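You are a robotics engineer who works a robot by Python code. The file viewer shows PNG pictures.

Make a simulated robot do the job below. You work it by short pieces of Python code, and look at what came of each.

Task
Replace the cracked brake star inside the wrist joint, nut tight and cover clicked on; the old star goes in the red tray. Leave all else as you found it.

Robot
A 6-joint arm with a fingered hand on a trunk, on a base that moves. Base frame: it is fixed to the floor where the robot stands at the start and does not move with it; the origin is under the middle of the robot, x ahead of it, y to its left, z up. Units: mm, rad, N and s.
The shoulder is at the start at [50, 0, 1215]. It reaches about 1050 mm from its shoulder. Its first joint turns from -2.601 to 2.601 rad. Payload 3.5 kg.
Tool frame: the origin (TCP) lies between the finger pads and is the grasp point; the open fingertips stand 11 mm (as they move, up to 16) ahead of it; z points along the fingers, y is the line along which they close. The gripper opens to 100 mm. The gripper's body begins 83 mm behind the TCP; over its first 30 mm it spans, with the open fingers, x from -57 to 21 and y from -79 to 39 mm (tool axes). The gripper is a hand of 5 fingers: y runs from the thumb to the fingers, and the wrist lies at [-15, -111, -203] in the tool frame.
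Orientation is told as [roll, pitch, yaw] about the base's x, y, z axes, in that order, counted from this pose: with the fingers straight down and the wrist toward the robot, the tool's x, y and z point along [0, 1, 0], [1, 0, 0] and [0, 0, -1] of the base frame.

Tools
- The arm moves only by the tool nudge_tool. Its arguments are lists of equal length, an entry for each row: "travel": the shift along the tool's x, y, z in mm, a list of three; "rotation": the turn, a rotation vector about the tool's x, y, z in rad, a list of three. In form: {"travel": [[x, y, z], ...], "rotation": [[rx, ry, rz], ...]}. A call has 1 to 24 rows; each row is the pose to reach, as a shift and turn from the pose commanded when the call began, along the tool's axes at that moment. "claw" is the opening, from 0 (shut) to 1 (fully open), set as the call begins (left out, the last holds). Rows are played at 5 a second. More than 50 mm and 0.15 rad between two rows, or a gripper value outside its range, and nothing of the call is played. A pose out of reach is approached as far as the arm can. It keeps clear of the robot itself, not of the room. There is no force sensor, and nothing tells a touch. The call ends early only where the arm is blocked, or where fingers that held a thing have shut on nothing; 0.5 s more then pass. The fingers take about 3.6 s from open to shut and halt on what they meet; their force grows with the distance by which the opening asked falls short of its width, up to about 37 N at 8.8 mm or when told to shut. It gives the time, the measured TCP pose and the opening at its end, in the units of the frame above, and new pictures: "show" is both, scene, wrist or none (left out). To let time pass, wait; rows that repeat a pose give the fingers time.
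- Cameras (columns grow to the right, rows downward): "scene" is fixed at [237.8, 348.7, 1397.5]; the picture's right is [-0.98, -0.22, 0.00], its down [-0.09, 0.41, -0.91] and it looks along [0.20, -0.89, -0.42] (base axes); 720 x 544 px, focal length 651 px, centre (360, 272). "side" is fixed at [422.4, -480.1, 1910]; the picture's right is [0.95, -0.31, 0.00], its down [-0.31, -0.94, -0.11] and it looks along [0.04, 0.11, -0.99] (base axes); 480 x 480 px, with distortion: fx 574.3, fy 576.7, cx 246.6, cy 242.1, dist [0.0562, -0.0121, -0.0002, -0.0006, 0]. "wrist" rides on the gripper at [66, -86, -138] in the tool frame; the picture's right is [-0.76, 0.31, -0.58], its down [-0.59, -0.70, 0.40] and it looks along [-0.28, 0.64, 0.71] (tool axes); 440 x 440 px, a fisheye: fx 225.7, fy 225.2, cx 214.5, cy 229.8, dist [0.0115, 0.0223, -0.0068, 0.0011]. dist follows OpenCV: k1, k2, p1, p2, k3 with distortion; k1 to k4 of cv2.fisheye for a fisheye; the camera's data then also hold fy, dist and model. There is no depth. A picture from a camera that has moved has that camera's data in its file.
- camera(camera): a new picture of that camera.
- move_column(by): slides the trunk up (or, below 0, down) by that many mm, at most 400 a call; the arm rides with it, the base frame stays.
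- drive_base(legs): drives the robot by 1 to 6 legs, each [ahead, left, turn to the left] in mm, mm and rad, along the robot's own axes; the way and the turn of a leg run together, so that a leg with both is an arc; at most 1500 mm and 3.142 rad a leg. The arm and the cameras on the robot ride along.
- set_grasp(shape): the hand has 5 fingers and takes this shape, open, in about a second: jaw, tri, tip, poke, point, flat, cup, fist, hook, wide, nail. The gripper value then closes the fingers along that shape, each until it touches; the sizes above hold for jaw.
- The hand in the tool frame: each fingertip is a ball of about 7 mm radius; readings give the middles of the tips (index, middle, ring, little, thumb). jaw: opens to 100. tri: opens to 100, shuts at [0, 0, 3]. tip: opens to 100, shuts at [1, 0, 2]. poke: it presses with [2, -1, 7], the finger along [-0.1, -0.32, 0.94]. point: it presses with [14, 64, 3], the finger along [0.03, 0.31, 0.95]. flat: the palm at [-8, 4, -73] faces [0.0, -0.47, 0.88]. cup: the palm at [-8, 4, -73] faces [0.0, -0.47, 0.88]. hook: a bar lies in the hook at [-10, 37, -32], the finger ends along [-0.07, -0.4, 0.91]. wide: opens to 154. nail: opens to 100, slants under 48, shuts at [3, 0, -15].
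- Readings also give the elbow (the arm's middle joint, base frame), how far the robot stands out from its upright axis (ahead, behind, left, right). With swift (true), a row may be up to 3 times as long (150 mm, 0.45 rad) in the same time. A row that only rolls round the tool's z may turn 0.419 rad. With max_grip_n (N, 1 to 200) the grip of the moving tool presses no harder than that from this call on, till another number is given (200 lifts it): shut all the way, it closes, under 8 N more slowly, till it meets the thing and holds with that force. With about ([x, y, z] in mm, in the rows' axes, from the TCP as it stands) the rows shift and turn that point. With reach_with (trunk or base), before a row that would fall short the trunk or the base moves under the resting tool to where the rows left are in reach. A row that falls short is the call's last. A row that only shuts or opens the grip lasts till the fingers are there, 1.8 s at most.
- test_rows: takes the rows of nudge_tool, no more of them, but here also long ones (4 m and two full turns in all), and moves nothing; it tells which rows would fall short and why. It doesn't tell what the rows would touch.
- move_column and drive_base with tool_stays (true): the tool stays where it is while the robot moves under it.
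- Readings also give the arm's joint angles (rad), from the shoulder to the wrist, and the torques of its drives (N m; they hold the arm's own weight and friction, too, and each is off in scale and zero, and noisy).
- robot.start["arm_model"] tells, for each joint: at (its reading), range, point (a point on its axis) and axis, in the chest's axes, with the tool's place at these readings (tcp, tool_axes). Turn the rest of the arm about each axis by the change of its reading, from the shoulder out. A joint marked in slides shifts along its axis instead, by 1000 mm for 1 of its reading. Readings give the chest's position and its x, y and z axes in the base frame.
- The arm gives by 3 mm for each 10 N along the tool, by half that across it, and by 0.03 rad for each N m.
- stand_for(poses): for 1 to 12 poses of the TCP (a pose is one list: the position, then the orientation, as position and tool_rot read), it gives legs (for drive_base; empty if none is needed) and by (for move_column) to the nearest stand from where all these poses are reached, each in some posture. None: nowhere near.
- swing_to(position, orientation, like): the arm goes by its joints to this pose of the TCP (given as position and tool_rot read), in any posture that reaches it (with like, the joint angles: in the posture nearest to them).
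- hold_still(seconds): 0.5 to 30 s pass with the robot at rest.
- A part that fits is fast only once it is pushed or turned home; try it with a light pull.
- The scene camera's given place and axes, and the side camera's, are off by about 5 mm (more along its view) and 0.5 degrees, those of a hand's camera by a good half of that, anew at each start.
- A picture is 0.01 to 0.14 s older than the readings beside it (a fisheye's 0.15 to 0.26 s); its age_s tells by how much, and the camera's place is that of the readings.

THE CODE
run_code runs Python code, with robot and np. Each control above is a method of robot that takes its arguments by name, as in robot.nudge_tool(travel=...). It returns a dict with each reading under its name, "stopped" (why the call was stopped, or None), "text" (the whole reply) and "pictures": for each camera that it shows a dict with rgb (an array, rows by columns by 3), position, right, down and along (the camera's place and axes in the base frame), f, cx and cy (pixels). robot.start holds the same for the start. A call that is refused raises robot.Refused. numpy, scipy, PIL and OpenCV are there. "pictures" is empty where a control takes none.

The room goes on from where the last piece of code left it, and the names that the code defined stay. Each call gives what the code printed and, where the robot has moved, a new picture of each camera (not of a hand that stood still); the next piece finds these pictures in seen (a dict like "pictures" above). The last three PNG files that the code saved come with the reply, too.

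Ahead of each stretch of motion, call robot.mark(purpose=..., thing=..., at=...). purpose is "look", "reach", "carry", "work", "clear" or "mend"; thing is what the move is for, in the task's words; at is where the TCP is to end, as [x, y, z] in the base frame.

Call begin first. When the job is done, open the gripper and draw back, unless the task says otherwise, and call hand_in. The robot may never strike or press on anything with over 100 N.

Request:
begin()

```text
The code runs in /workdir/runs/start0.
time: 0.0
position: [21.3, -598.3, 1041.0]
tool_rot: [0.001, -0.002, 0.001]
grip_width: 100.0
shape: jaw
fingertips: [[5.7, 54.5, 0.3], [-11.5, 57.0, 4.0], [-27.8, 57.0, 0.1], [-43.2, 52.8, -21.7], [0.3, -57.8, 4.2]]
joint angles: [1.791, 1.618, 0.0, 0.148, 0.637, -1.74, -1.719]
joint torques: [-0.67, 15.97, -0.75, 1.93, 0.7, -0.24, -0.04]
elbow: [-64.3, -512.4, 1239.4]
trunk travel left (down, up): [-710.0, 0.0]
robot x, y, heading: [0.8, 4.5, -0.001]
stands out: [310.0, 311.0, 310.0, 661.0]
chest position: [-2.3, -0.2, 1215.6]
chest axes: [[1.0, 0.0, 0.0021], [0.0, 1.0, 0.0007], [-0.0021, -0.0007, 1.0]]
at 0 s; pictures: scene, wrist, side
```

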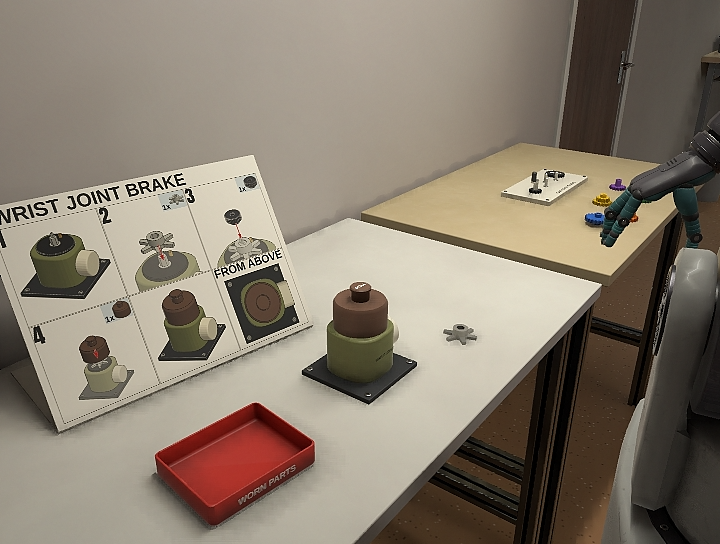

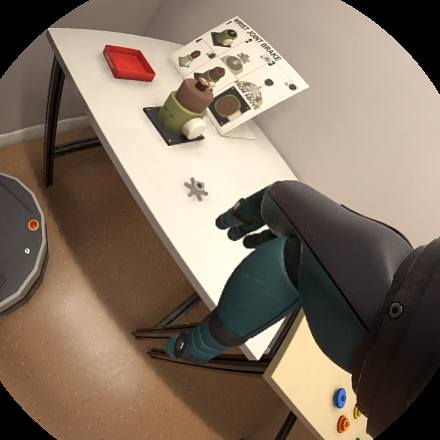

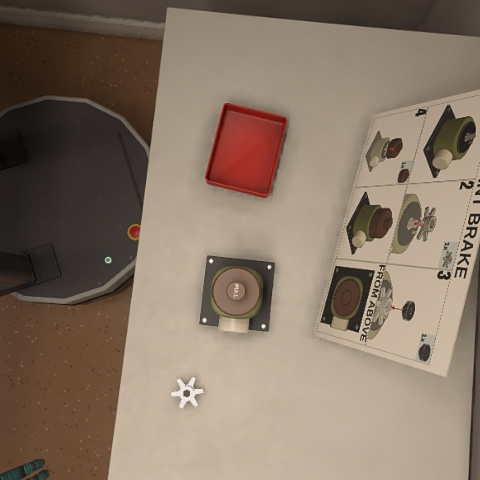

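```python
from PIL import Image
import cv2, json
S=robot.start
print(S.keys())
print(S['arm_model'])
for k,p in S['pictures'].items():
    print(k,{a:(b if a!='rgb' else b.shape) for a,b in p.items()})
def crop(p,box,sc,name):
    im=Image.fromarray(p['rgb'] if isinstance(p,dict) else p).crop(box)
    im=im.resize((int(im.width*sc),int(im.height*sc)),Image.BICUBIC); im.save(name)
P=S['pictures']
crop(P['scene'],(0,140,330,440),4,'a.png')
crop(P['scene'],(280,260,500,420),6,'b.png')
crop(P['side'],(150,230,310,430),6,'c.png')
```

```text
dict_keys(['stopped', 'text', 'time', 'position', 'tool_rot', 'grip_width', 'shape', 'fingertips', 'joint angles', 'joint torques', 'elbow', 'trunk travel left (down, up)', 'robot x, y, heading', 'stands out', 'chest position', 'chest axes', 'pictures', 'arm_model'])
{'at': [1.79036, 1.61809, 0.0, 0.1487, 0.63739, -1.74009, -1.7188], 'range': [[-2.56563, 2.56563], [0.66323, 2.40855], [0.0, 0.0], [0.0, 0.33161], [-2.86234, 2.86234], [-2.00713, 2.00713], [-3.00197, 3.00197]], 'point': [[52.3, 0.8, -129.8], [52.5, 0.9, 0.2], [-25.7, -350.1, 17.6], [-62.4, -514.5, 25.8], [-62.4, -514.5, 25.8], [-84.1, -612.0, 30.6], [-45.2, -612.0, -21.4]], 'axis': [[-0.0021, -0.0007, -1.0], [-0.976, 0.2178, 0.0019], [0.0, 0.0, 0.0], [-0.2174, -0.9749, 0.0484], [-0.2174, -0.9749, 0.0484], [-0.7917, 0.1471, -0.5929], [0.5994, -0.0006, -0.8005]], 'slides': [False, False, False, True, False, False, False], 'tcp': [26.5, -597.2, -172.6], 'tool_axes': [[0.0001, 1.0, -0.0007], [1.0, -0.0001, -0.0031], [-0.0031, -0.0007, -1.0]]}
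scene {'position': array([ 237.8,  348.7, 1397.5]), 'right': array([-0.976 , -0.2178,  0.    ]), 'down': array([-0.0904,  0.4051, -0.9098]), 'along': array([ 0.1981, -0.8879, -0.4151]), 'f': 650.9, 'cx': 360.0, 'cy': 272.0, 'age_s': 0.113, 'rgb': (544, 720, 3)}
wrist {'position': array([ -63.7, -532.4, 1179.5]), 'right': array([ 0.3059, -0.7566,  0.5779]), 'down': array([-0.7019, -0.5893, -0.4001]), 'along': array([ 0.6432, -0.2832, -0.7113]), 'f': 225.7, 'cx': 214.5, 'cy': 229.8, 'fy': 225.2, 'dist': array([ 0.0115,  0.0223, -0.0068,  0.0011]), 'model': 'fisheye', 'age_s': 0.248, 'rgb': (440, 440, 3)}
side {'position': array([ 422.4, -480.1, 1910. ]), 'right': array([ 0.9504, -0.311 ,  0.    ]), 'down': array([-0.309 , -0.9443, -0.1135]), 'along': array([ 0.0353,  0.1078, -0.9935]), 'f': 574.3, 'cx': 246.6, 'cy': 242.1, 'fy': 576.7, 'dist': array([ 0.0562, -0.0121, -0.0002, -0.0006,  0.    ]), 'model': 'radial', 'age_s': 0.127, 'rgb': (480, 480, 3)}
at 0 s; pictures: a.png, b.png, c.png
```

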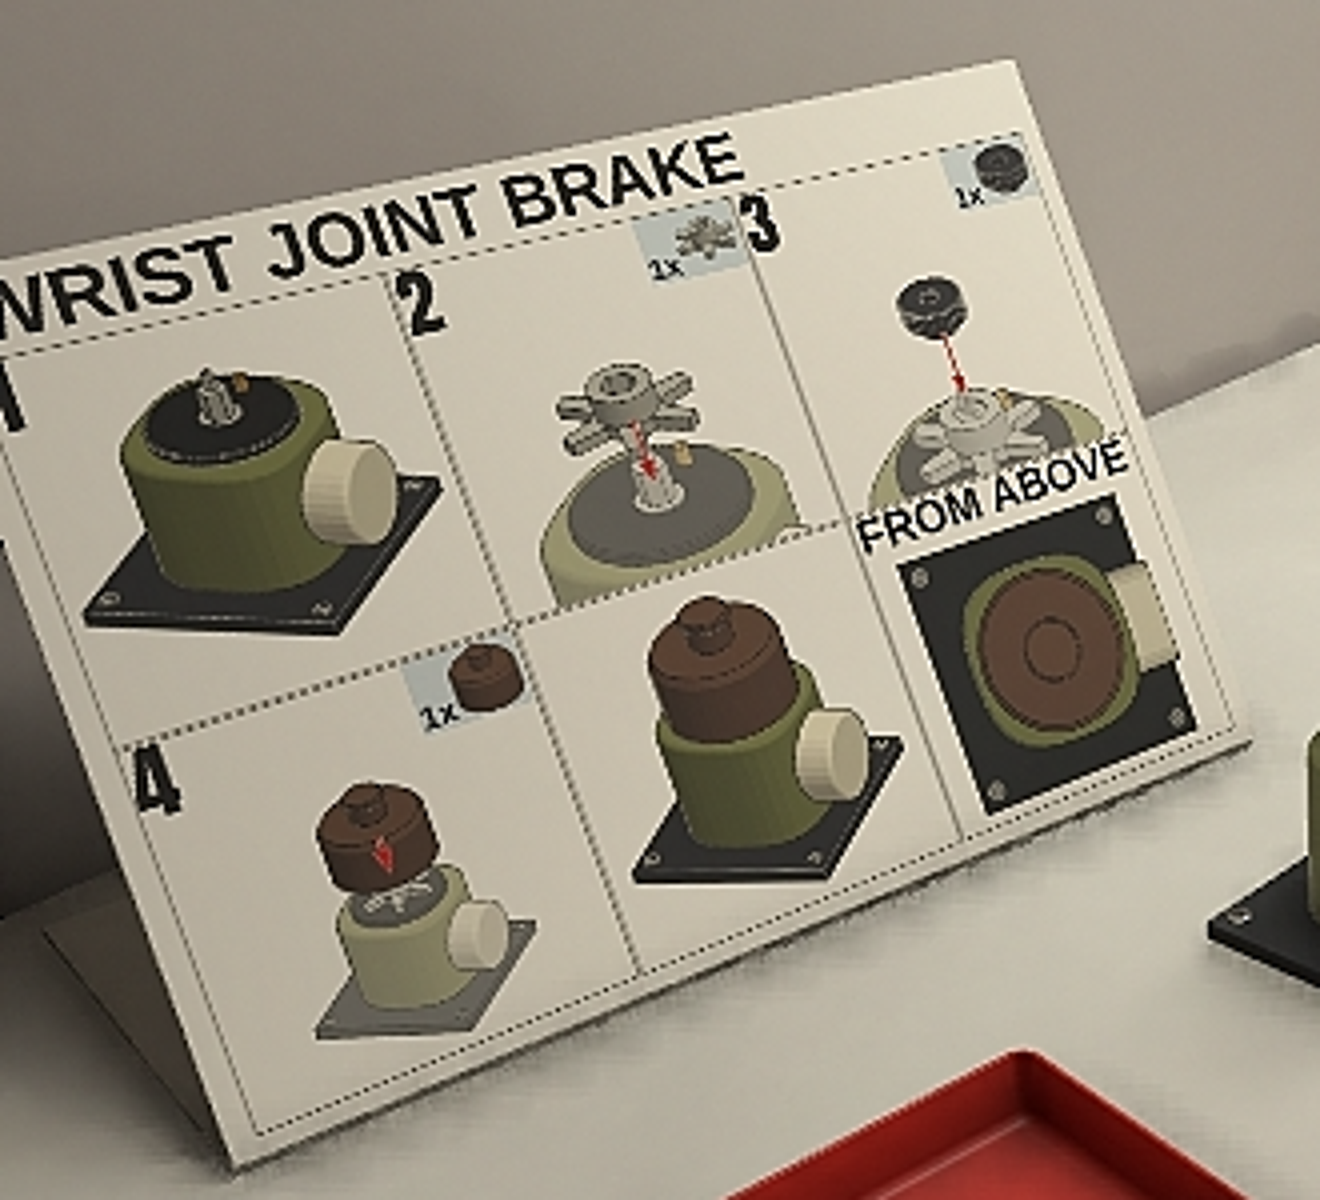

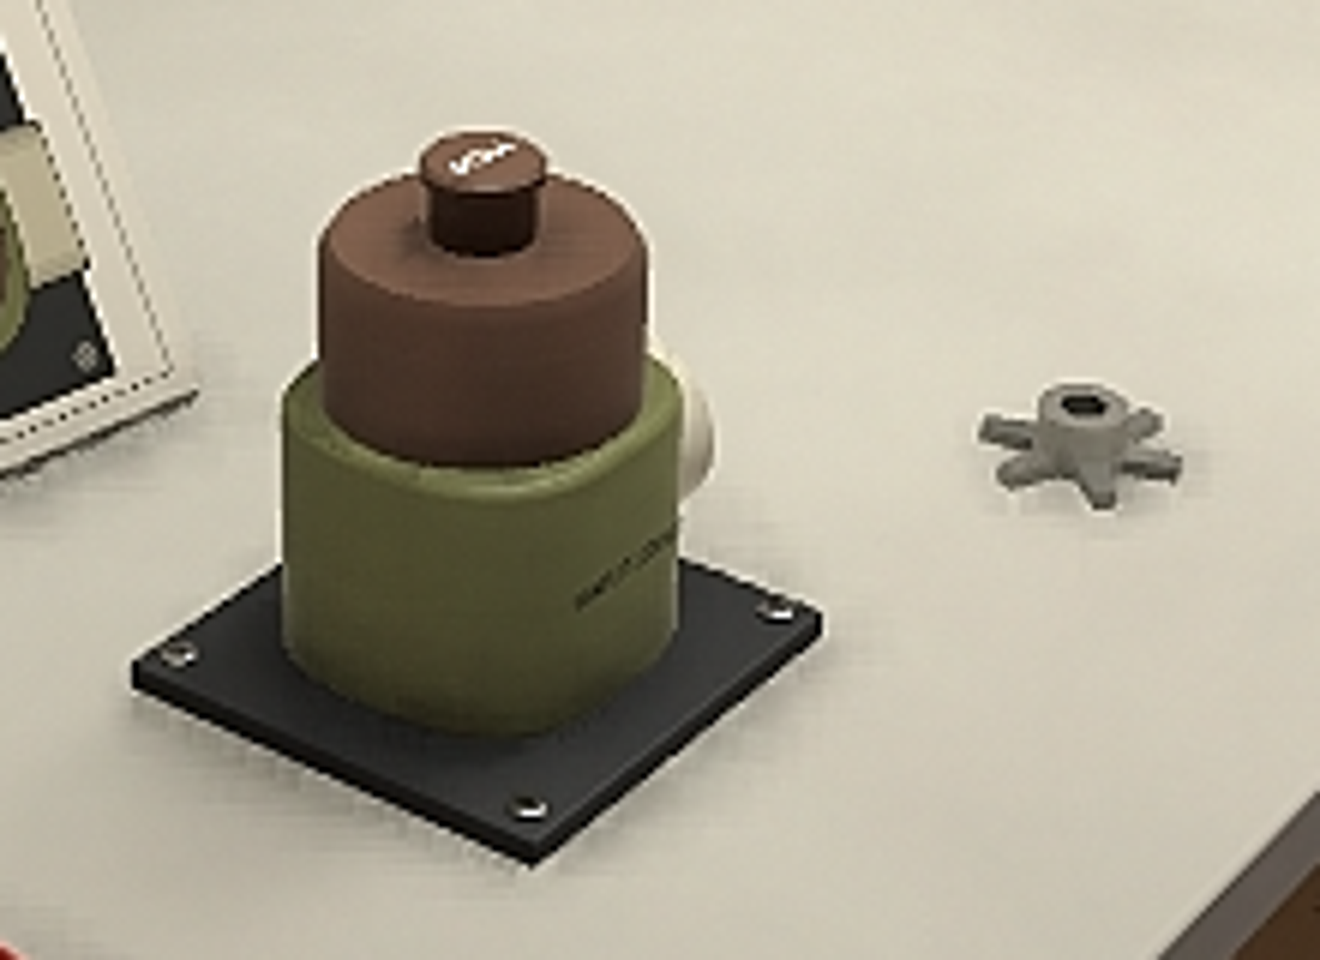

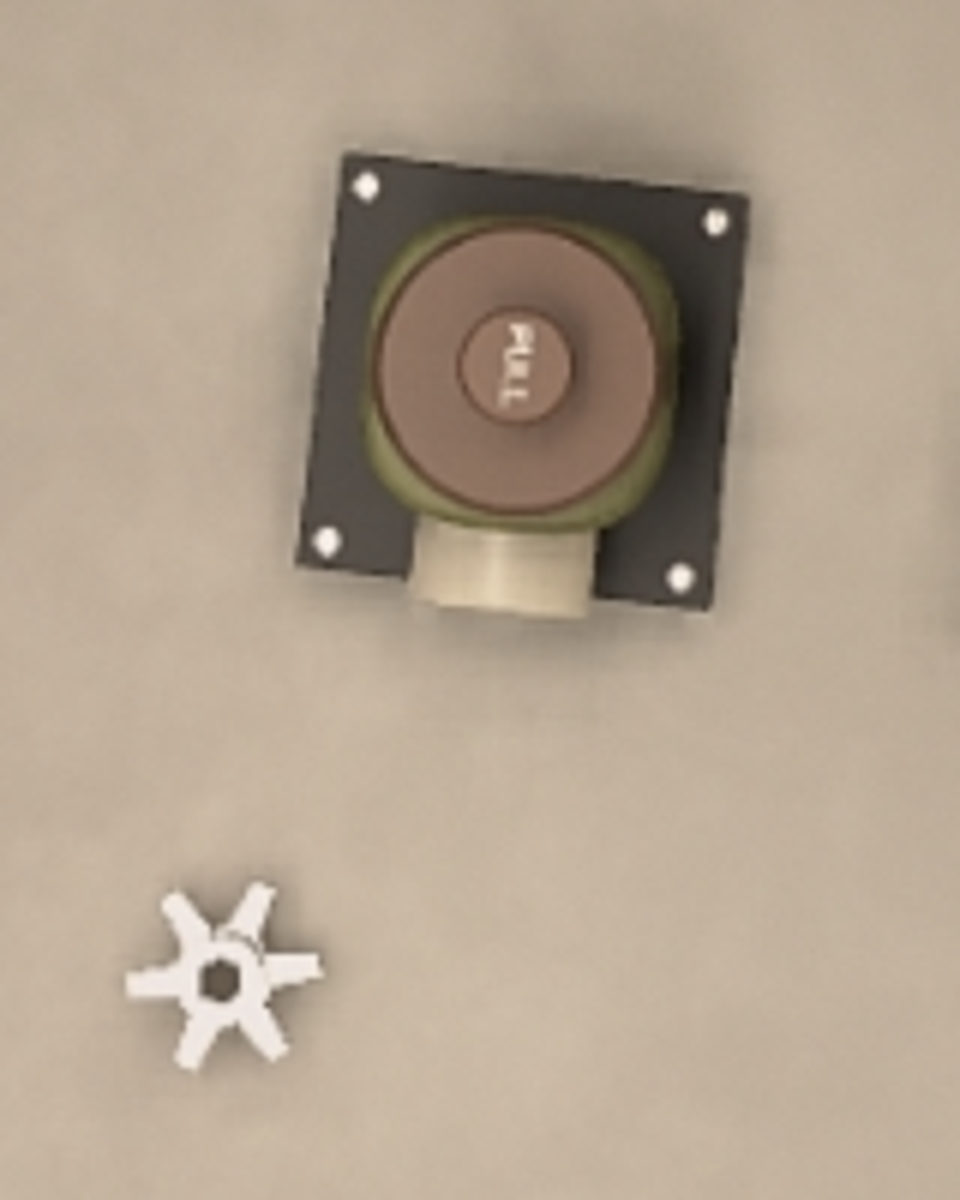

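```python
from scipy.spatial.transform import Rotation as Rot
from scipy.optimize import least_squares
np.set_printoptions(precision=3,suppress=True,linewidth=160)
def camR(p): return np.array([p['right'],p['down'],p['along']]).T
def K(p): return np.array([[p['f'],0,p['cx']],[0,p.get('fy',p['f']),p['cy']],[0,0,1.]])
def ray(p,uv):
    uv=np.array(uv,float).reshape(1,1,2)
    m=p.get('model')
    if m=='fisheye': n=cv2.fisheye.undistortPoints(uv,K(p),np.array(p['dist']).reshape(4,1)).ravel()
    elif m=='radial': n=cv2.undistortPoints(uv,K(p),np.array(p['dist'])).ravel()
    else: n=np.array([(uv[0,0,0]-p['cx'])/p['f'],(uv[0,0,1]-p['cy'])/p['f']])
    d=camR(p)@np.array([n[0],n[1],1.]); return np.array(p['position'],float),d/np.linalg.norm(d)
def proj(p,X):
    X=np.atleast_2d(np.array(X,float)); c=(X-np.array(p['position']))@np.linalg.inv(camR(p)).T
    m=p.get('model'); fy=p.get('fy',p['f'])
    if m=='fisheye':
        r=np.hypot(c[:,0],c[:,1]); th=np.arctan2(r,c[:,2]); k=p['dist']
        td=th*(1+k[0]*th**2+k[1]*th**4+k[2]*th**6+k[3]*th**8); s=td/np.maximum(r,1e-9)
        x,y=c[:,0]*s,c[:,1]*s
    else:
        x,y=c[:,0]/c[:,2],c[:,1]/c[:,2]
        if m=='radial':
            k1,k2,p1,p2,k3=p['dist']; r2=x*x+y*y; g=1+k1*r2+k2*r2*r2+k3*r2**3
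            x,y=x*g+2*p1*x*y+p2*(r2+2*x*x), y*g+p1*(r2+2*y*y)+2*p2*x*y
    return np.stack([p['f']*x+p['cx'],fy*y+p['cy']],1)
def tri(*obs):
    A=np.zeros((3,3));b=np.zeros(3);rs=[]
    for p,uv in obs:
        o,d=ray(p,uv);M=np.eye(3)-np.outer(d,d);A+=M;b+=M@o;rs.append((o,M))
    X=np.linalg.solve(A,b); return X,[round(float(np.linalg.norm(M@(X-o))),1) for o,M in rs]
def onz(p,uv,z):
    o,d=ray(p,uv); return o+d*(z-o[2])/d[2]
def uc(box,sc,u,v): return (box[0]+(u)/sc-0.5,box[1]+(v)/sc-0.5)
bs=(280,260);bc=(150,230)
pairs={'knobtop':((483,160),(516,366)),'screwA':((528,807),(366,186)),'screwB':((178,655),(715,221)),'screwC':((776,608),(327,541)),'star':((1083,403),(220,980))}
for k,(a,b) in pairs.items():
    print(k,tri((P['scene'],uc(bs,6,*a)),(P['side'],uc(bc,6,*b))))
crop(P['wrist'],(120,60,280,220),7,'a.png')
crop(P['side'],(320,90,480,380),5,'b.png')
crop(P['scene'],(20,190,280,300),6,'c.png')
```

```text
knobtop (array([ 414.974, -448.673, 1003.1  ]), [0.7, 0.7])
screwA (array([ 388.163, -378.853,  874.606]), [1.4, 1.4])
screwB (array([ 484.493, -421.552,  874.873]), [1.1, 1.1])
screwC (array([ 345.4  , -475.705,  874.138]), [1.7, 1.7])
star (array([ 278.675, -585.909,  880.224]), [1.9, 1.9])
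at 0 s; pictures: a.png, b.png, c.png
```

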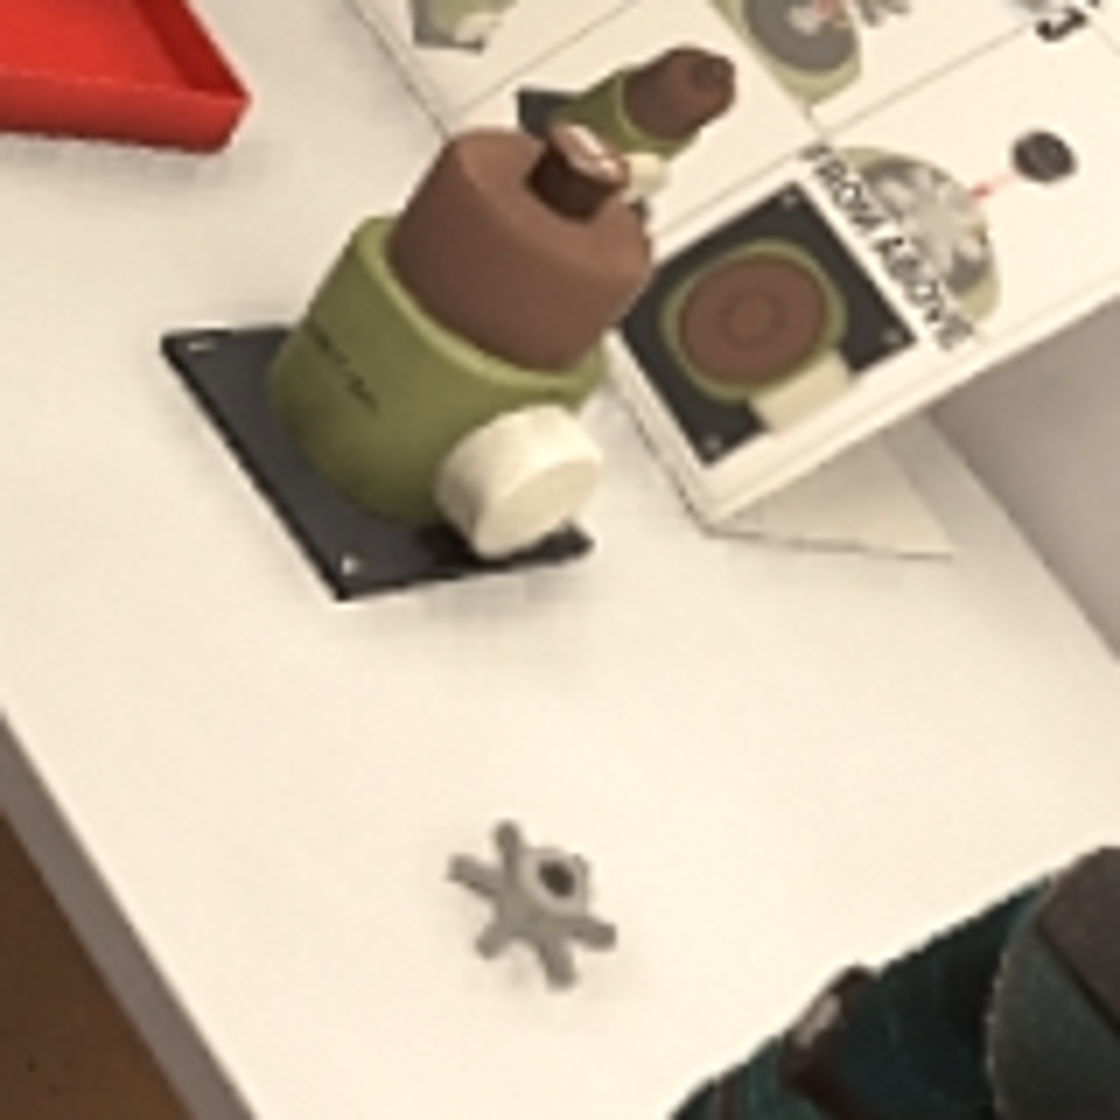

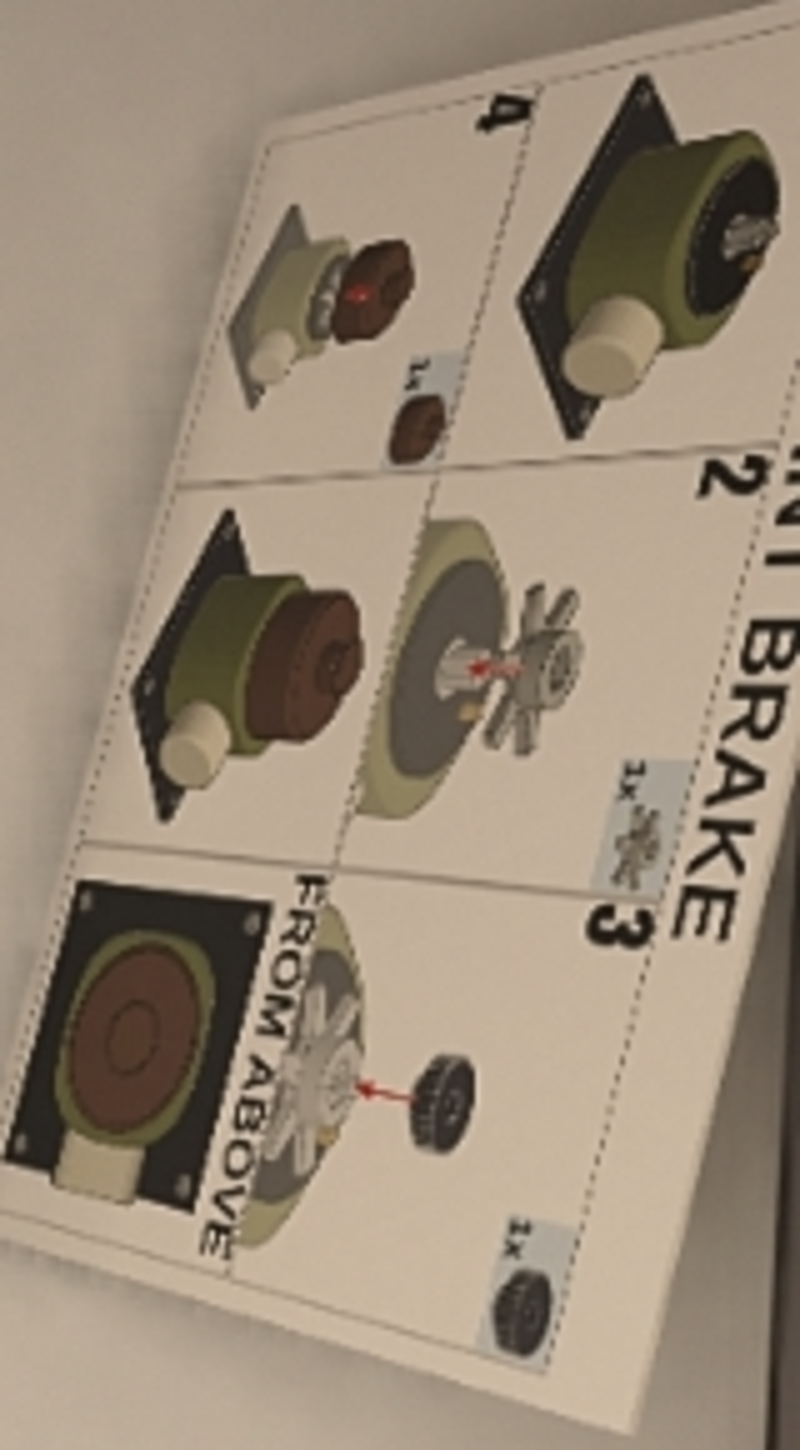

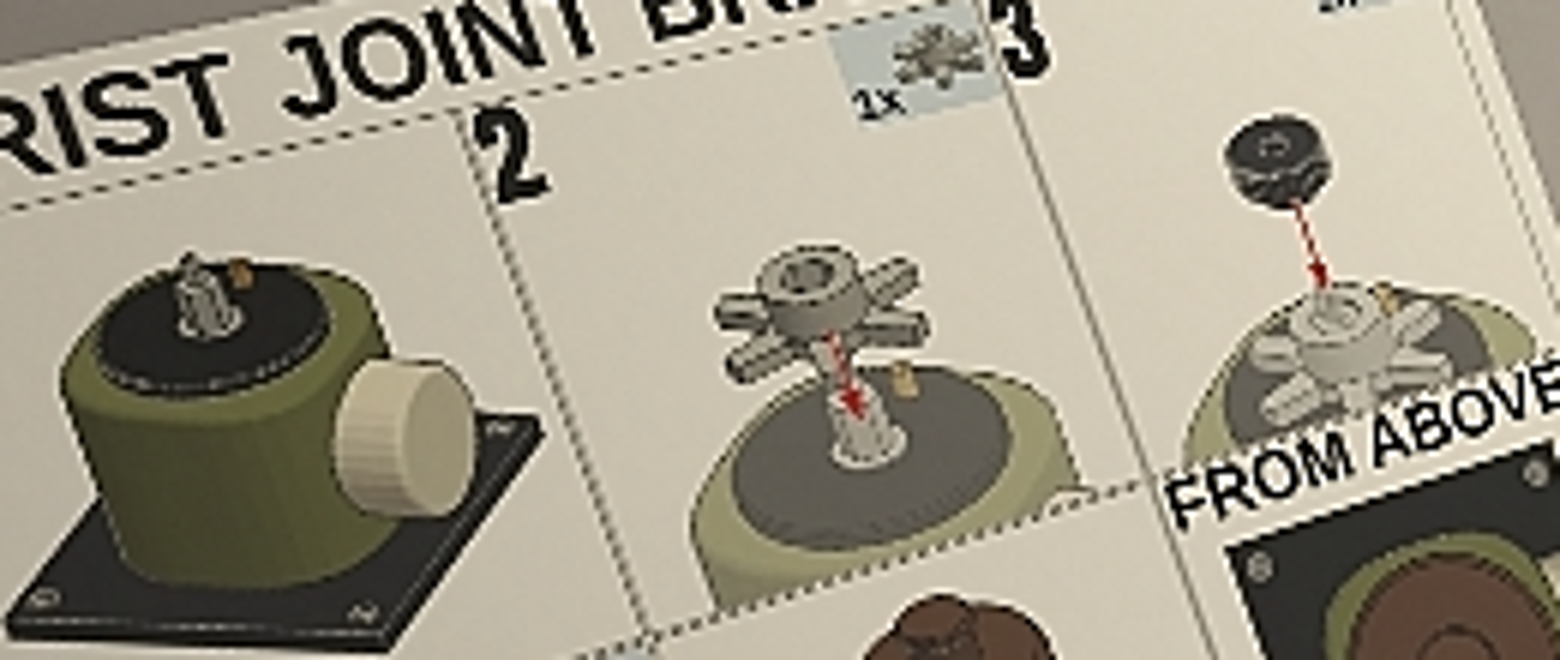

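```python
R0=np.array([[0,1,0],[1,0,0],[0,0,-1.]]).T
def Rof(rpy): return Rot.from_euler('xyz',rpy).as_matrix()@R0
AM=S['arm_model']
def fk(q):
    R=np.eye(3);t=np.zeros(3)
    for i in range(7):
        ax=np.array(AM['axis'][i]);pt=np.array(AM['point'][i]);d=q[i]-AM['at'][i]
        if np.linalg.norm(ax)<.5: continue
        ax=ax/np.linalg.norm(ax)
        if AM['slides'][i]: Ri=np.eye(3);ti=ax*d*1000
        else: Ri=Rot.from_rotvec(ax*d).as_matrix();ti=pt-Ri@pt
        t=R@ti+t;R=R@Ri
    return R@np.array(AM['tcp'])+t,R@np.array(AM['tool_axes']).T
def ik(p,R,q0,head=0,chest=np.array([0,0,1215.])):
    Rz=Rot.from_euler('z',head).as_matrix();pc=Rz.T@(np.array(p)-chest);Rc=Rz.T@R
    def f(q):
        a,b=fk(q);return np.r_[(a-pc)/100,Rot.from_matrix(b.T@Rc).as_rotvec(),q[2]]
    return least_squares(f,q0).x
rg=np.array(AM['range'])
for head in (0,0.6):
    print('head',head)
    qq=ik([415,-449,975],Rof([0,0,0]),np.array(AM['at']),head)
    for sgn in (1,-1):
        q=qq.copy()
        for y in np.arange(0,3.7 if sgn<0 else 2,0.25)*sgn:
            q=ik([415,-449,975],Rof([0,0,y]),q,head)
            print(round(y,2),q,((q<rg[:,0]-1e-3)|(q>rg[:,1]+1e-3)).nonzero()[0])
for nm,uv,z in [('wall',(80,32),0),('wall',(0,22),0),('base',(50,97),300),('tbl',(167,8),866),('tbl',(108,470),866),('board',(315,334),866),('board',(371,115),866),('tray',(224,102),893),('tray',(289,118),893),('tray',(271,198),893),('tray',(205,181),893)]:
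    print(nm,onz(P['side'],uv,z))
print(tri((P['scene'],(253.5,154.5)),(P['side'],(446,376))))
print(tri((P['scene'],(312,325)),(P['side'],(315,334))))
print(tri((P['scene'],(255,402)),(P['side'],(270,197))),tri((P['scene'],(315,440)),(P['side'],(206,181))))
```

```text
head 0
0.0 [ 1.075  1.501 -0.     0.05   0.601 -1.222 -1.205] []
0.25 [ 1.087  1.504 -0.     0.077  0.641 -1.377 -1.423] []
0.5 [ 1.086  1.507  0.     0.105  0.649 -1.529 -1.621] []
0.75 [ 1.074  1.51   0.     0.132  0.628 -1.673 -1.81 ] []
1.0 [ 1.052  1.513 -0.     0.156  0.583 -1.804 -1.999] []
1.25 [ 1.023  1.514  0.     0.177  0.513 -1.921 -2.195] []
1.5 [ 0.989  1.516  0.     0.194  0.42  -2.019 -2.404] [5]
1.75 [ 0.951  1.517 -0.     0.205  0.303 -2.095 -2.628] [5]
-0.0 [ 1.075  1.501 -0.     0.05   0.601 -1.222 -1.205] []
-0.25 [ 1.049  1.497 -0.     0.025  0.515 -1.073 -0.95 ] []
-0.5 [ 1.009  1.494 -0.     0.005  0.372 -0.946 -0.643] []
-0.75 [ 0.957  1.492 -0.    -0.008  0.166 -0.863 -0.274] [3]
-1.0 [ 0.899  1.492 -0.    -0.013 -0.079 -0.849  0.135] [3]
-1.25 [ 0.839  1.492  0.    -0.01  -0.307 -0.91   0.528] [3]
-1.5 [ 0.786  1.494 -0.     0.002 -0.476 -1.03   0.867] []
-1.75 [ 0.743  1.497 -0.     0.021 -0.581 -1.181  1.147] []
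-2.0 [ 0.714  1.501 -0.     0.044 -0.633 -1.343  1.384] []
-2.25 [ 0.699  1.504  0.     0.071 -0.646 -1.505  1.596] []
-2.5 [ 0.698  1.507 -0.     0.099 -0.627 -1.657  1.795] []
-2.75 [ 0.708  1.51   0.     0.126 -0.581 -1.796  1.992] []
-3.0 [ 0.728  1.513  0.     0.151 -0.509 -1.918  2.195] []
-3.25 [ 0.755  1.515 -0.     0.173 -0.413 -2.019  2.41 ] [5]
-3.5 [ 0.789  1.516 -0.     0.191 -0.292 -2.096  2.639] [5]
head 0.6
0.0 [ 1.685  1.503  0.     0.08   0.602 -1.231 -1.211] []
0.25 [ 1.696  1.506 -0.     0.107  0.642 -1.385 -1.428] []
0.5 [ 1.694  1.509 -0.     0.135  0.648 -1.537 -1.626] []
0.75 [ 1.682  1.512  0.     0.162  0.627 -1.68  -1.816] []
1.0 [ 1.661  1.514  0.     0.187  0.58  -1.812 -2.006] []
1.25 [ 1.634  1.516 -0.     0.207  0.509 -1.928 -2.204] []
1.5 [ 1.601  1.517  0.     0.224  0.414 -2.026 -2.415] [5]
1.75 [ 1.564  1.518  0.     0.234  0.295 -2.101 -2.641] [5]
-0.0 [ 1.685  1.503  0.     0.08   0.602 -1.231 -1.211] []
-0.25 [ 1.661  1.5    0.     0.056  0.519 -1.083 -0.96 ] []
-0.5 [ 1.624  1.498  0.     0.036  0.38  -0.955 -0.658] []
-0.75 [ 1.576  1.496  0.     0.022  0.179 -0.871 -0.296] []
-1.0 [ 1.52   1.495 -0.     0.016 -0.061 -0.852  0.105] []
-1.25 [ 1.464  1.495 -0.     0.019 -0.289 -0.907  0.496] []
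-1.5 [ 1.413  1.497  0.     0.03  -0.462 -1.021  0.836] []
-1.75 [ 1.372  1.5   -0.     0.048 -0.571 -1.168  1.118] []
-2.0 [ 1.343  1.503  0.     0.071 -0.628 -1.329  1.358] []
-2.25 [ 1.328  1.506 -0.     0.098 -0.645 -1.49   1.571] []
-2.5 [ 1.325  1.509  0.     0.126 -0.63  -1.643  1.771] []
-2.75 [ 1.334  1.512  0.     0.153 -0.587 -1.784  1.969] []
-3.0 [ 1.352  1.514 -0.     0.178 -0.518 -1.909  2.172] []
-3.25 [ 1.377  1.516  0.     0.201 -0.423 -2.013  2.387] [5]
-3.5 [ 1.409  1.517  0.     0.218 -0.305 -2.093  2.617] [5]
wall [170.147 596.319   0.   ]
wall [-79.257 711.385   0.   ]
base [ 72.541 267.761 300.   ]
tbl [454.514 103.539 866.   ]
tbl [ 108.433 -668.244  866.   ]
board [ 524.727 -562.007  866.   ]
board [ 754.311 -213.004  866.   ]
tray [ 499.111 -113.125  893.   ]
tray [ 602.47  -178.394  893.   ]
tray [ 524.93  -307.881  893.   ]
tray [ 421.613 -241.53   893.   ]
(array([ 643.234, -647.048, 1127.862]), [2.7, 2.7])
(array([ 523.918, -562.192,  866.247]), [0.8, 0.8])
(array([ 523.864, -305.401,  891.737]), [0.1, 0.1]) (array([ 423.81 , -242.915,  897.107]), [0.5, 0.5])
at 0 s; pictures: none, as the robot has not moved
```

```python
LOG=[]
def rd(r):
    print({k:r[k] for k in ('stopped','time','position','tool_rot','grip_width','fingertips','joint angles','joint torques') if k in r})
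def snap(tag,r,cams=('wrist','scene','side')):
    d={'tag':tag,'r':r}
    for c in cams:
        rr=robot.camera(camera=c); d[c]=rr['pictures'][c]; d['rc']=rr
    LOG.append(d); return d
LOG.append({'tag':'start','r':S,**P})
robot.mark(purpose='reach',thing='cover',at=[355,-482,1041])
r=robot.set_grasp(shape='tri'); rd(r)
r=robot.drive_base(legs=[[0,0,0.6]]); print(r['text'])
d=snap('turned',r); print(d['rc']['text'])
for c in ('scene','side','wrist'): print(c,d[c]['position'],d[c]['along'])
```

```text
{'stopped': None, 'time': 0.9, 'position': [21.2, -598.8, 1041.3], 'tool_rot': [0.003, -0.002, 0.001], 'grip_width': 100.0, 'fingertips': [[9.1, 54.5, 0.5], [-9.2, 56.7, 4.5], [-24.0, -16.4, -34.8], [-35.1, -12.8, -40.5], [0.3, -57.8, 4.2]], 'joint angles': [1.791, 1.618, 0.0, 0.15, 0.639, -1.742, -1.717], 'joint torques': [0.08, 15.04, -0.96, 0.83, 0.77, -0.09, 0.05]}
time: 2.8
position: [362.7, -479.1, 1041.1]
tool_rot: [0.001, 0.0, 0.61]
grip_width: 100.0
shape: tri
fingertips: [[9.1, 54.5, 0.5], [-9.2, 56.7, 4.5], [-23.8, -16.2, -40.9], [-32.9, -15.9, -48.1], [0.3, -57.8, 4.2]]
joint angles: [1.791, 1.618, 0.0, 0.15, 0.637, -1.742, -1.717]
joint torques: [0.17, 15.08, -1.01, 1.5, 0.85, -0.2, -0.06]
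elbow: [243.4, -460.7, 1236.8]
trunk travel left (down, up): [-710.0, 0.0]
robot x, y, heading: [-0.6, -0.6, 0.61]
stands out: [310.0, 336.0, 319.0, 662.0]
chest position: [-0.5, -2.1, 1215.9]
chest axes: [[0.819, 0.5738, 0.002], [-0.5738, 0.819, 0.001], [-0.0011, -0.0019, 1.0]]
taken
scene [ 237.8  348.7 1397.5] [ 0.198 -0.888 -0.415]
side [ 422.4 -480.1 1910. ] [ 0.035  0.108 -0.994]
wrist [ 254.  -474.4 1179.4] [ 0.688  0.137 -0.713]
at 3 s; pictures: scene, wrist, side
```

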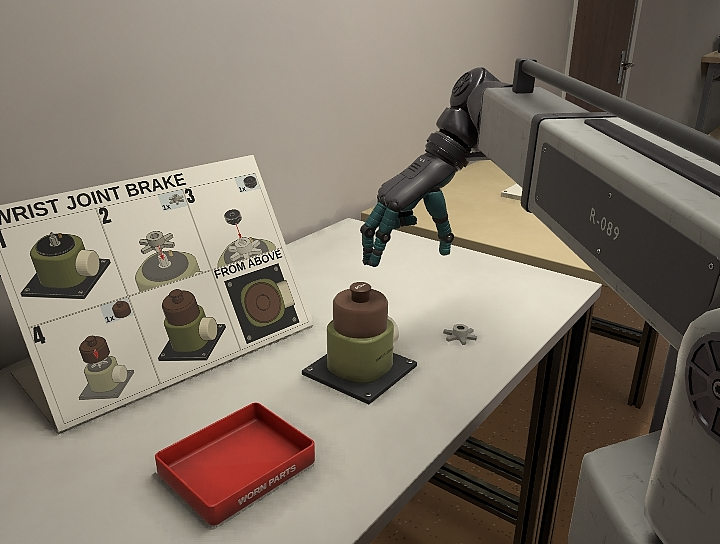

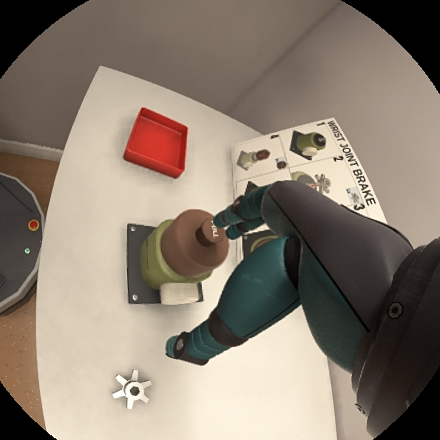

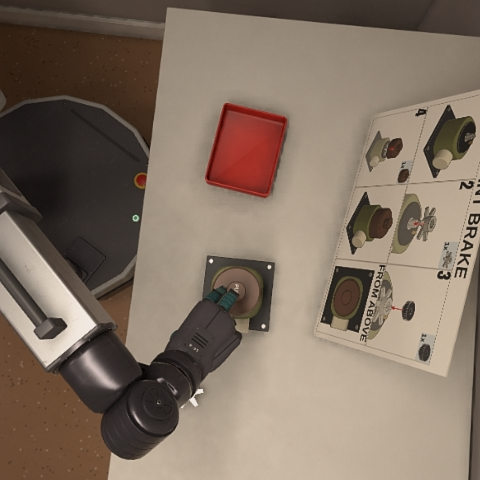

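```python
def pose(r): return np.array(r['position'],float),Rof(r['tool_rot'])
def tipsW(r):
    p,R=pose(r); return p+np.array(r['fingertips'])@R.T
def circ(c,rad,n=60,R=np.eye(3),ph=0):
    a=np.linspace(0,2*np.pi,n+1)+ph; return np.array(c,float)+np.stack([rad*np.cos(a),rad*np.sin(a),0*a],1)@R.T
def ball(p,c,rad=7):
    v=np.array(c)-p['position'];v/=np.linalg.norm(v);a=np.cross(v,[.3,.2,1]);a/=np.linalg.norm(a);b=np.cross(v,a)
    return circ(c,rad,40,np.array([a,b,v]).T)
def view(p,box,sc,name=None,lines=(),pts=(),gam=1,grid=False):
    a=p['rgb']
    if gam!=1: a=(255*(a/255.)**gam).astype(np.uint8)
    box=[int(round(b)) for b in box]
    im=Image.fromarray(a).crop(box); im=np.array(im.resize((int(im.width*sc),int(im.height*sc)),Image.BICUBIC))
    T=lambda X:(proj(p,X)+.5-np.array(box[:2]))*sc
    for L in lines: cv2.polylines(im,[np.round(T(L)*16).astype(np.int32)],False,(0,255,255),1,cv2.LINE_AA,4)
    for X in pts:
        u=T(X)[0]; cv2.drawMarker(im,(int(round(u[0])),int(round(u[1]))),(255,0,0),cv2.MARKER_CROSS,12,1)
    if grid:
        for u in range((box[0]//10+1)*10,box[2],10):
            x=int((u+.5-box[0])*sc);cv2.line(im,(x,0),(x,8),(255,255,0));cv2.putText(im,str(u),(x-12,20),0,.4,(255,255,0))
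        for v in range((box[1]//10+1)*10,box[3],10):
            y=int((v+.5-box[1])*sc);cv2.line(im,(0,y),(8,y),(255,255,0));cv2.putText(im,str(v),(10,y+4),0,.4,(255,255,0))
    if name: Image.fromarray(im).save(name)
    return im
L0={k:tri((P['scene'],uc(bs,6,*a)),(P['side'],uc(bc,6,*b)))[0] for k,(a,b) in pairs.items()}
T=tipsW(r)
view(d['wrist'],(100,190,280,420),6,'a.png',[ball(d['wrist'],t) for t in T],L0.values(),gam=.7)
view(d['scene'],(320,180,490,360),7,'b.png',[ball(d['scene'],t) for t in T],L0.values(),gam=.7)
view(P['wrist'],(120,60,280,220),7,'c.png',[],L0.values())
```

```text
at 3 s; pictures: a.png, b.png, c.png
```

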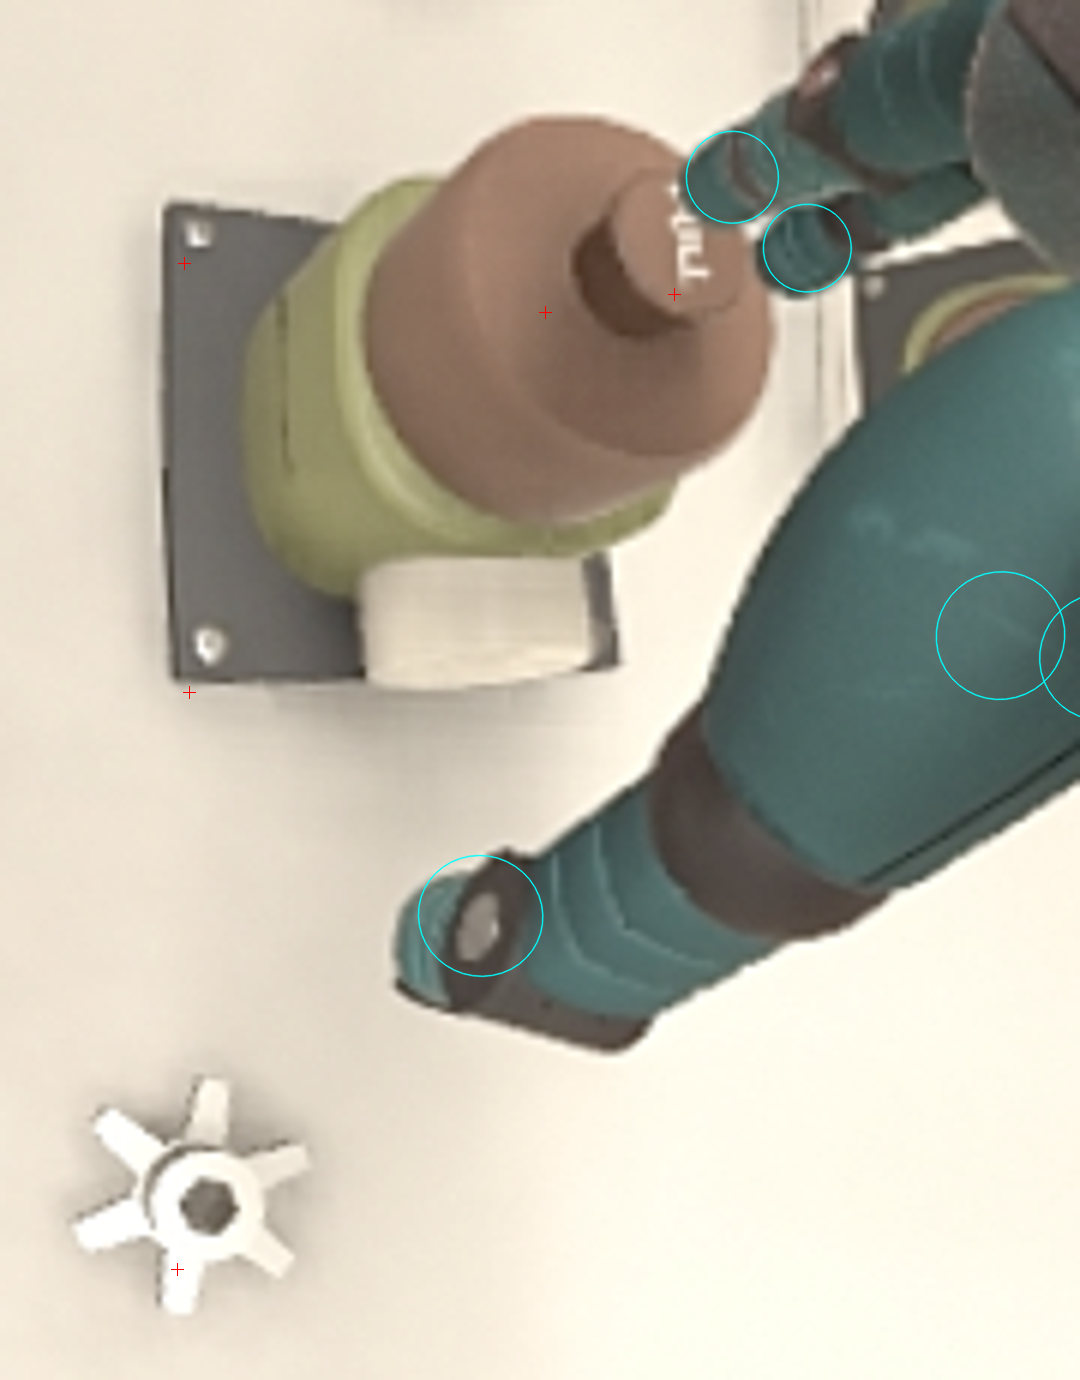

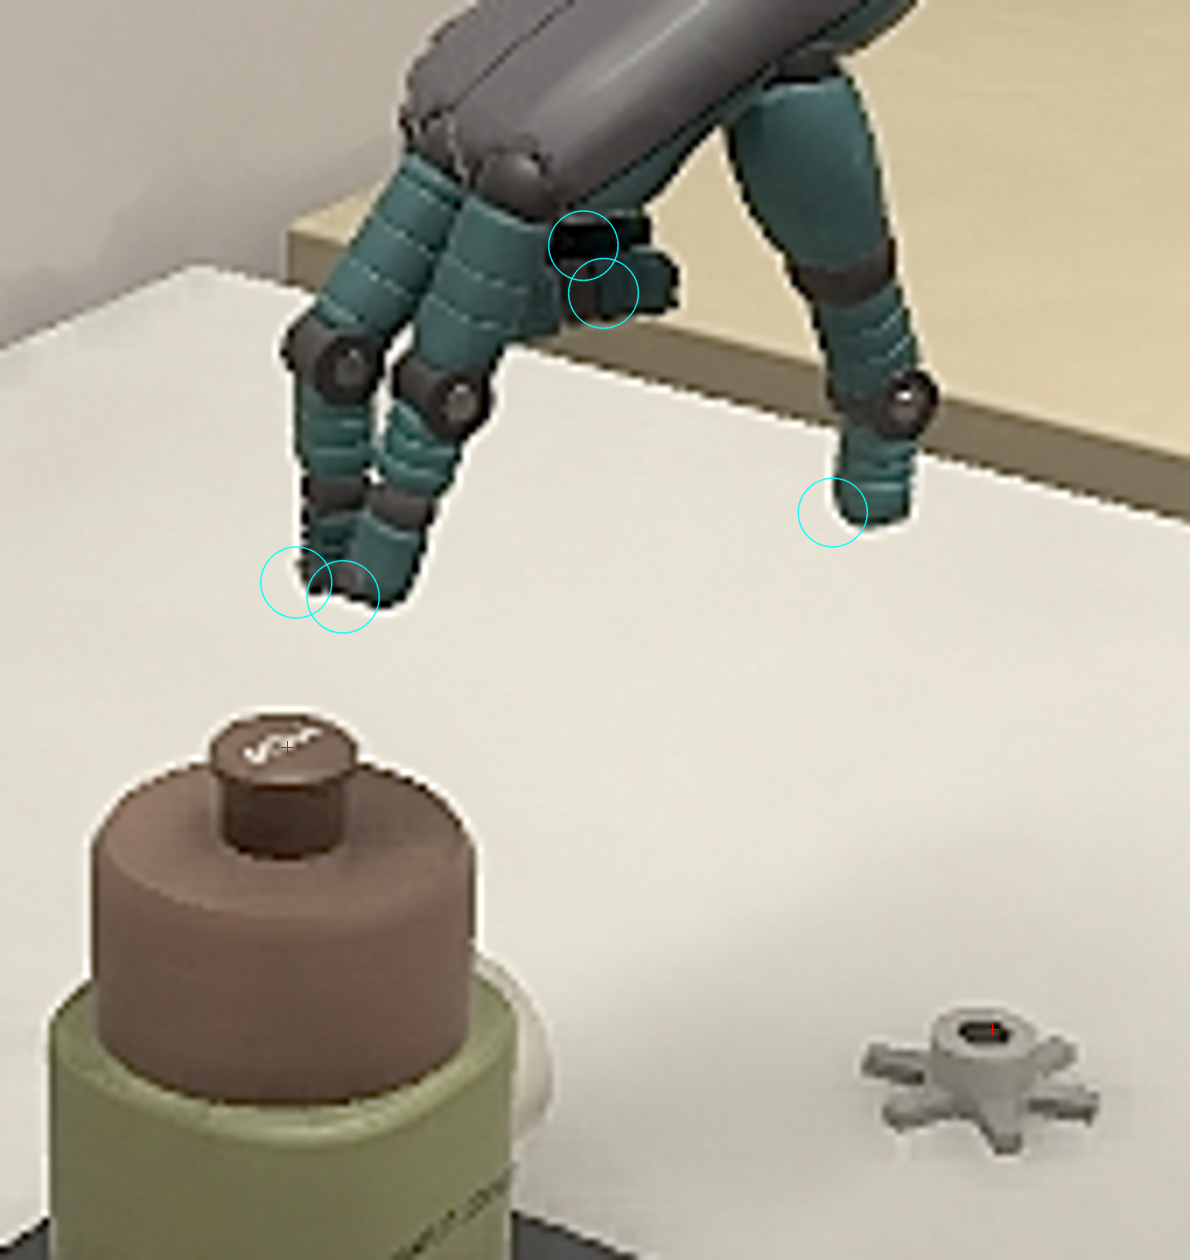

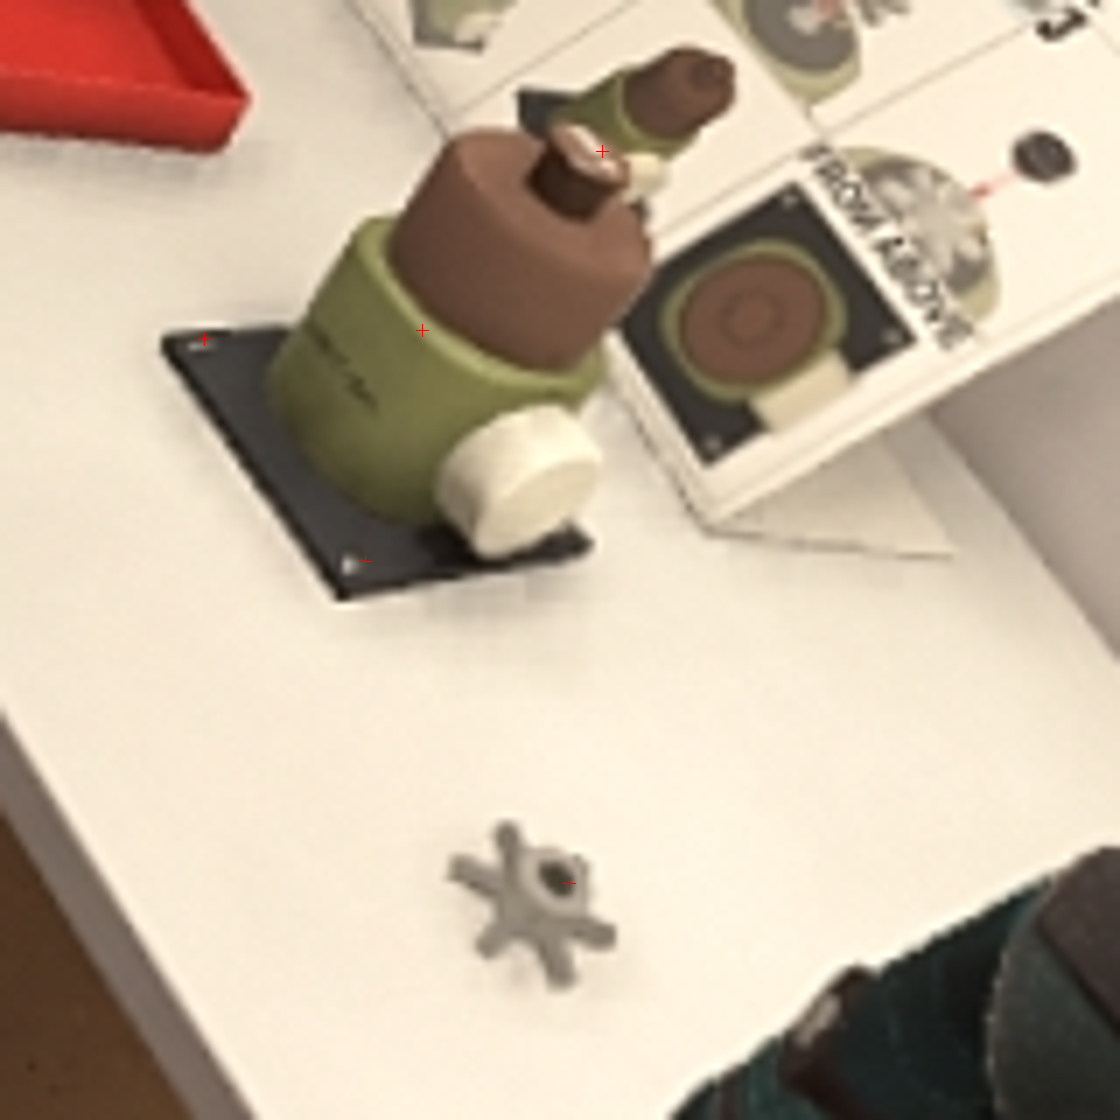

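```python
def montage(items,name,h=12,sc=12,cols=5,gam=1):
    tiles=[]
    for lab,p,uv in items:
        u,v=int(round(uv[0])),int(round(uv[1]))
        im=view(p,(u-h,v-h,u+h+1,v+h+1),sc,gam=gam).copy()
        c=int((h+.5)*sc)
        for k in range(-h,h+1):
            L=10 if k%5==0 else 4
            for a,b in (((c+k*sc,0),(c+k*sc,L)),((0,c+k*sc),(L,c+k*sc))): cv2.line(im,a,b,(255,255,0))
        cv2.drawMarker(im,(int(c+(uv[0]-u)*sc),int(c+(uv[1]-v)*sc)),(255,0,0),cv2.MARKER_CROSS,10,1)
        cv2.putText(im,f'{lab} {uv[0]:.1f},{uv[1]:.1f}',(14,26),0,.45,(0,120,255),1)
        tiles.append(im)
    while len(tiles)%cols: tiles.append(tiles[0]*0)
    Image.fromarray(np.vstack([np.hstack(tiles[i:i+cols]) for i in range(0,len(tiles),cols)])).save(name)
W0,W1=LOG[0]['wrist'],LOG[1]['wrist']
montage([('sc boardTop',P['scene'],(253.5,154.5)),('si',P['side'],(446,376)),('w0',W0,(310,86)),('w1',W1,(384,228)),('sc brdlow',P['scene'],(312,325)),
('si',P['side'],(315,334)),('w0',W0,(222,133)),('sc brdlowL',P['scene'],(58,431)),('si',P['side'],(372,114)),('w0',W0,(168,55)),
('w1',W1,(231,146)),('si tbl',P['side'],(167,8)),('w0',W0,(48,28)),('w1',W1,(100,66)),('sc tbl2',P['scene'],(601,284)),
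('w0 tbl2',W0,(258,359)),('side tips',d['side'],(222,296))],'a.png')
view(d['side'],(170,250,290,370),8,'b.png',[ball(d['side'],t) for t in T],gam=.7)
```

```text
at 3 s; pictures: a.png, b.png
```

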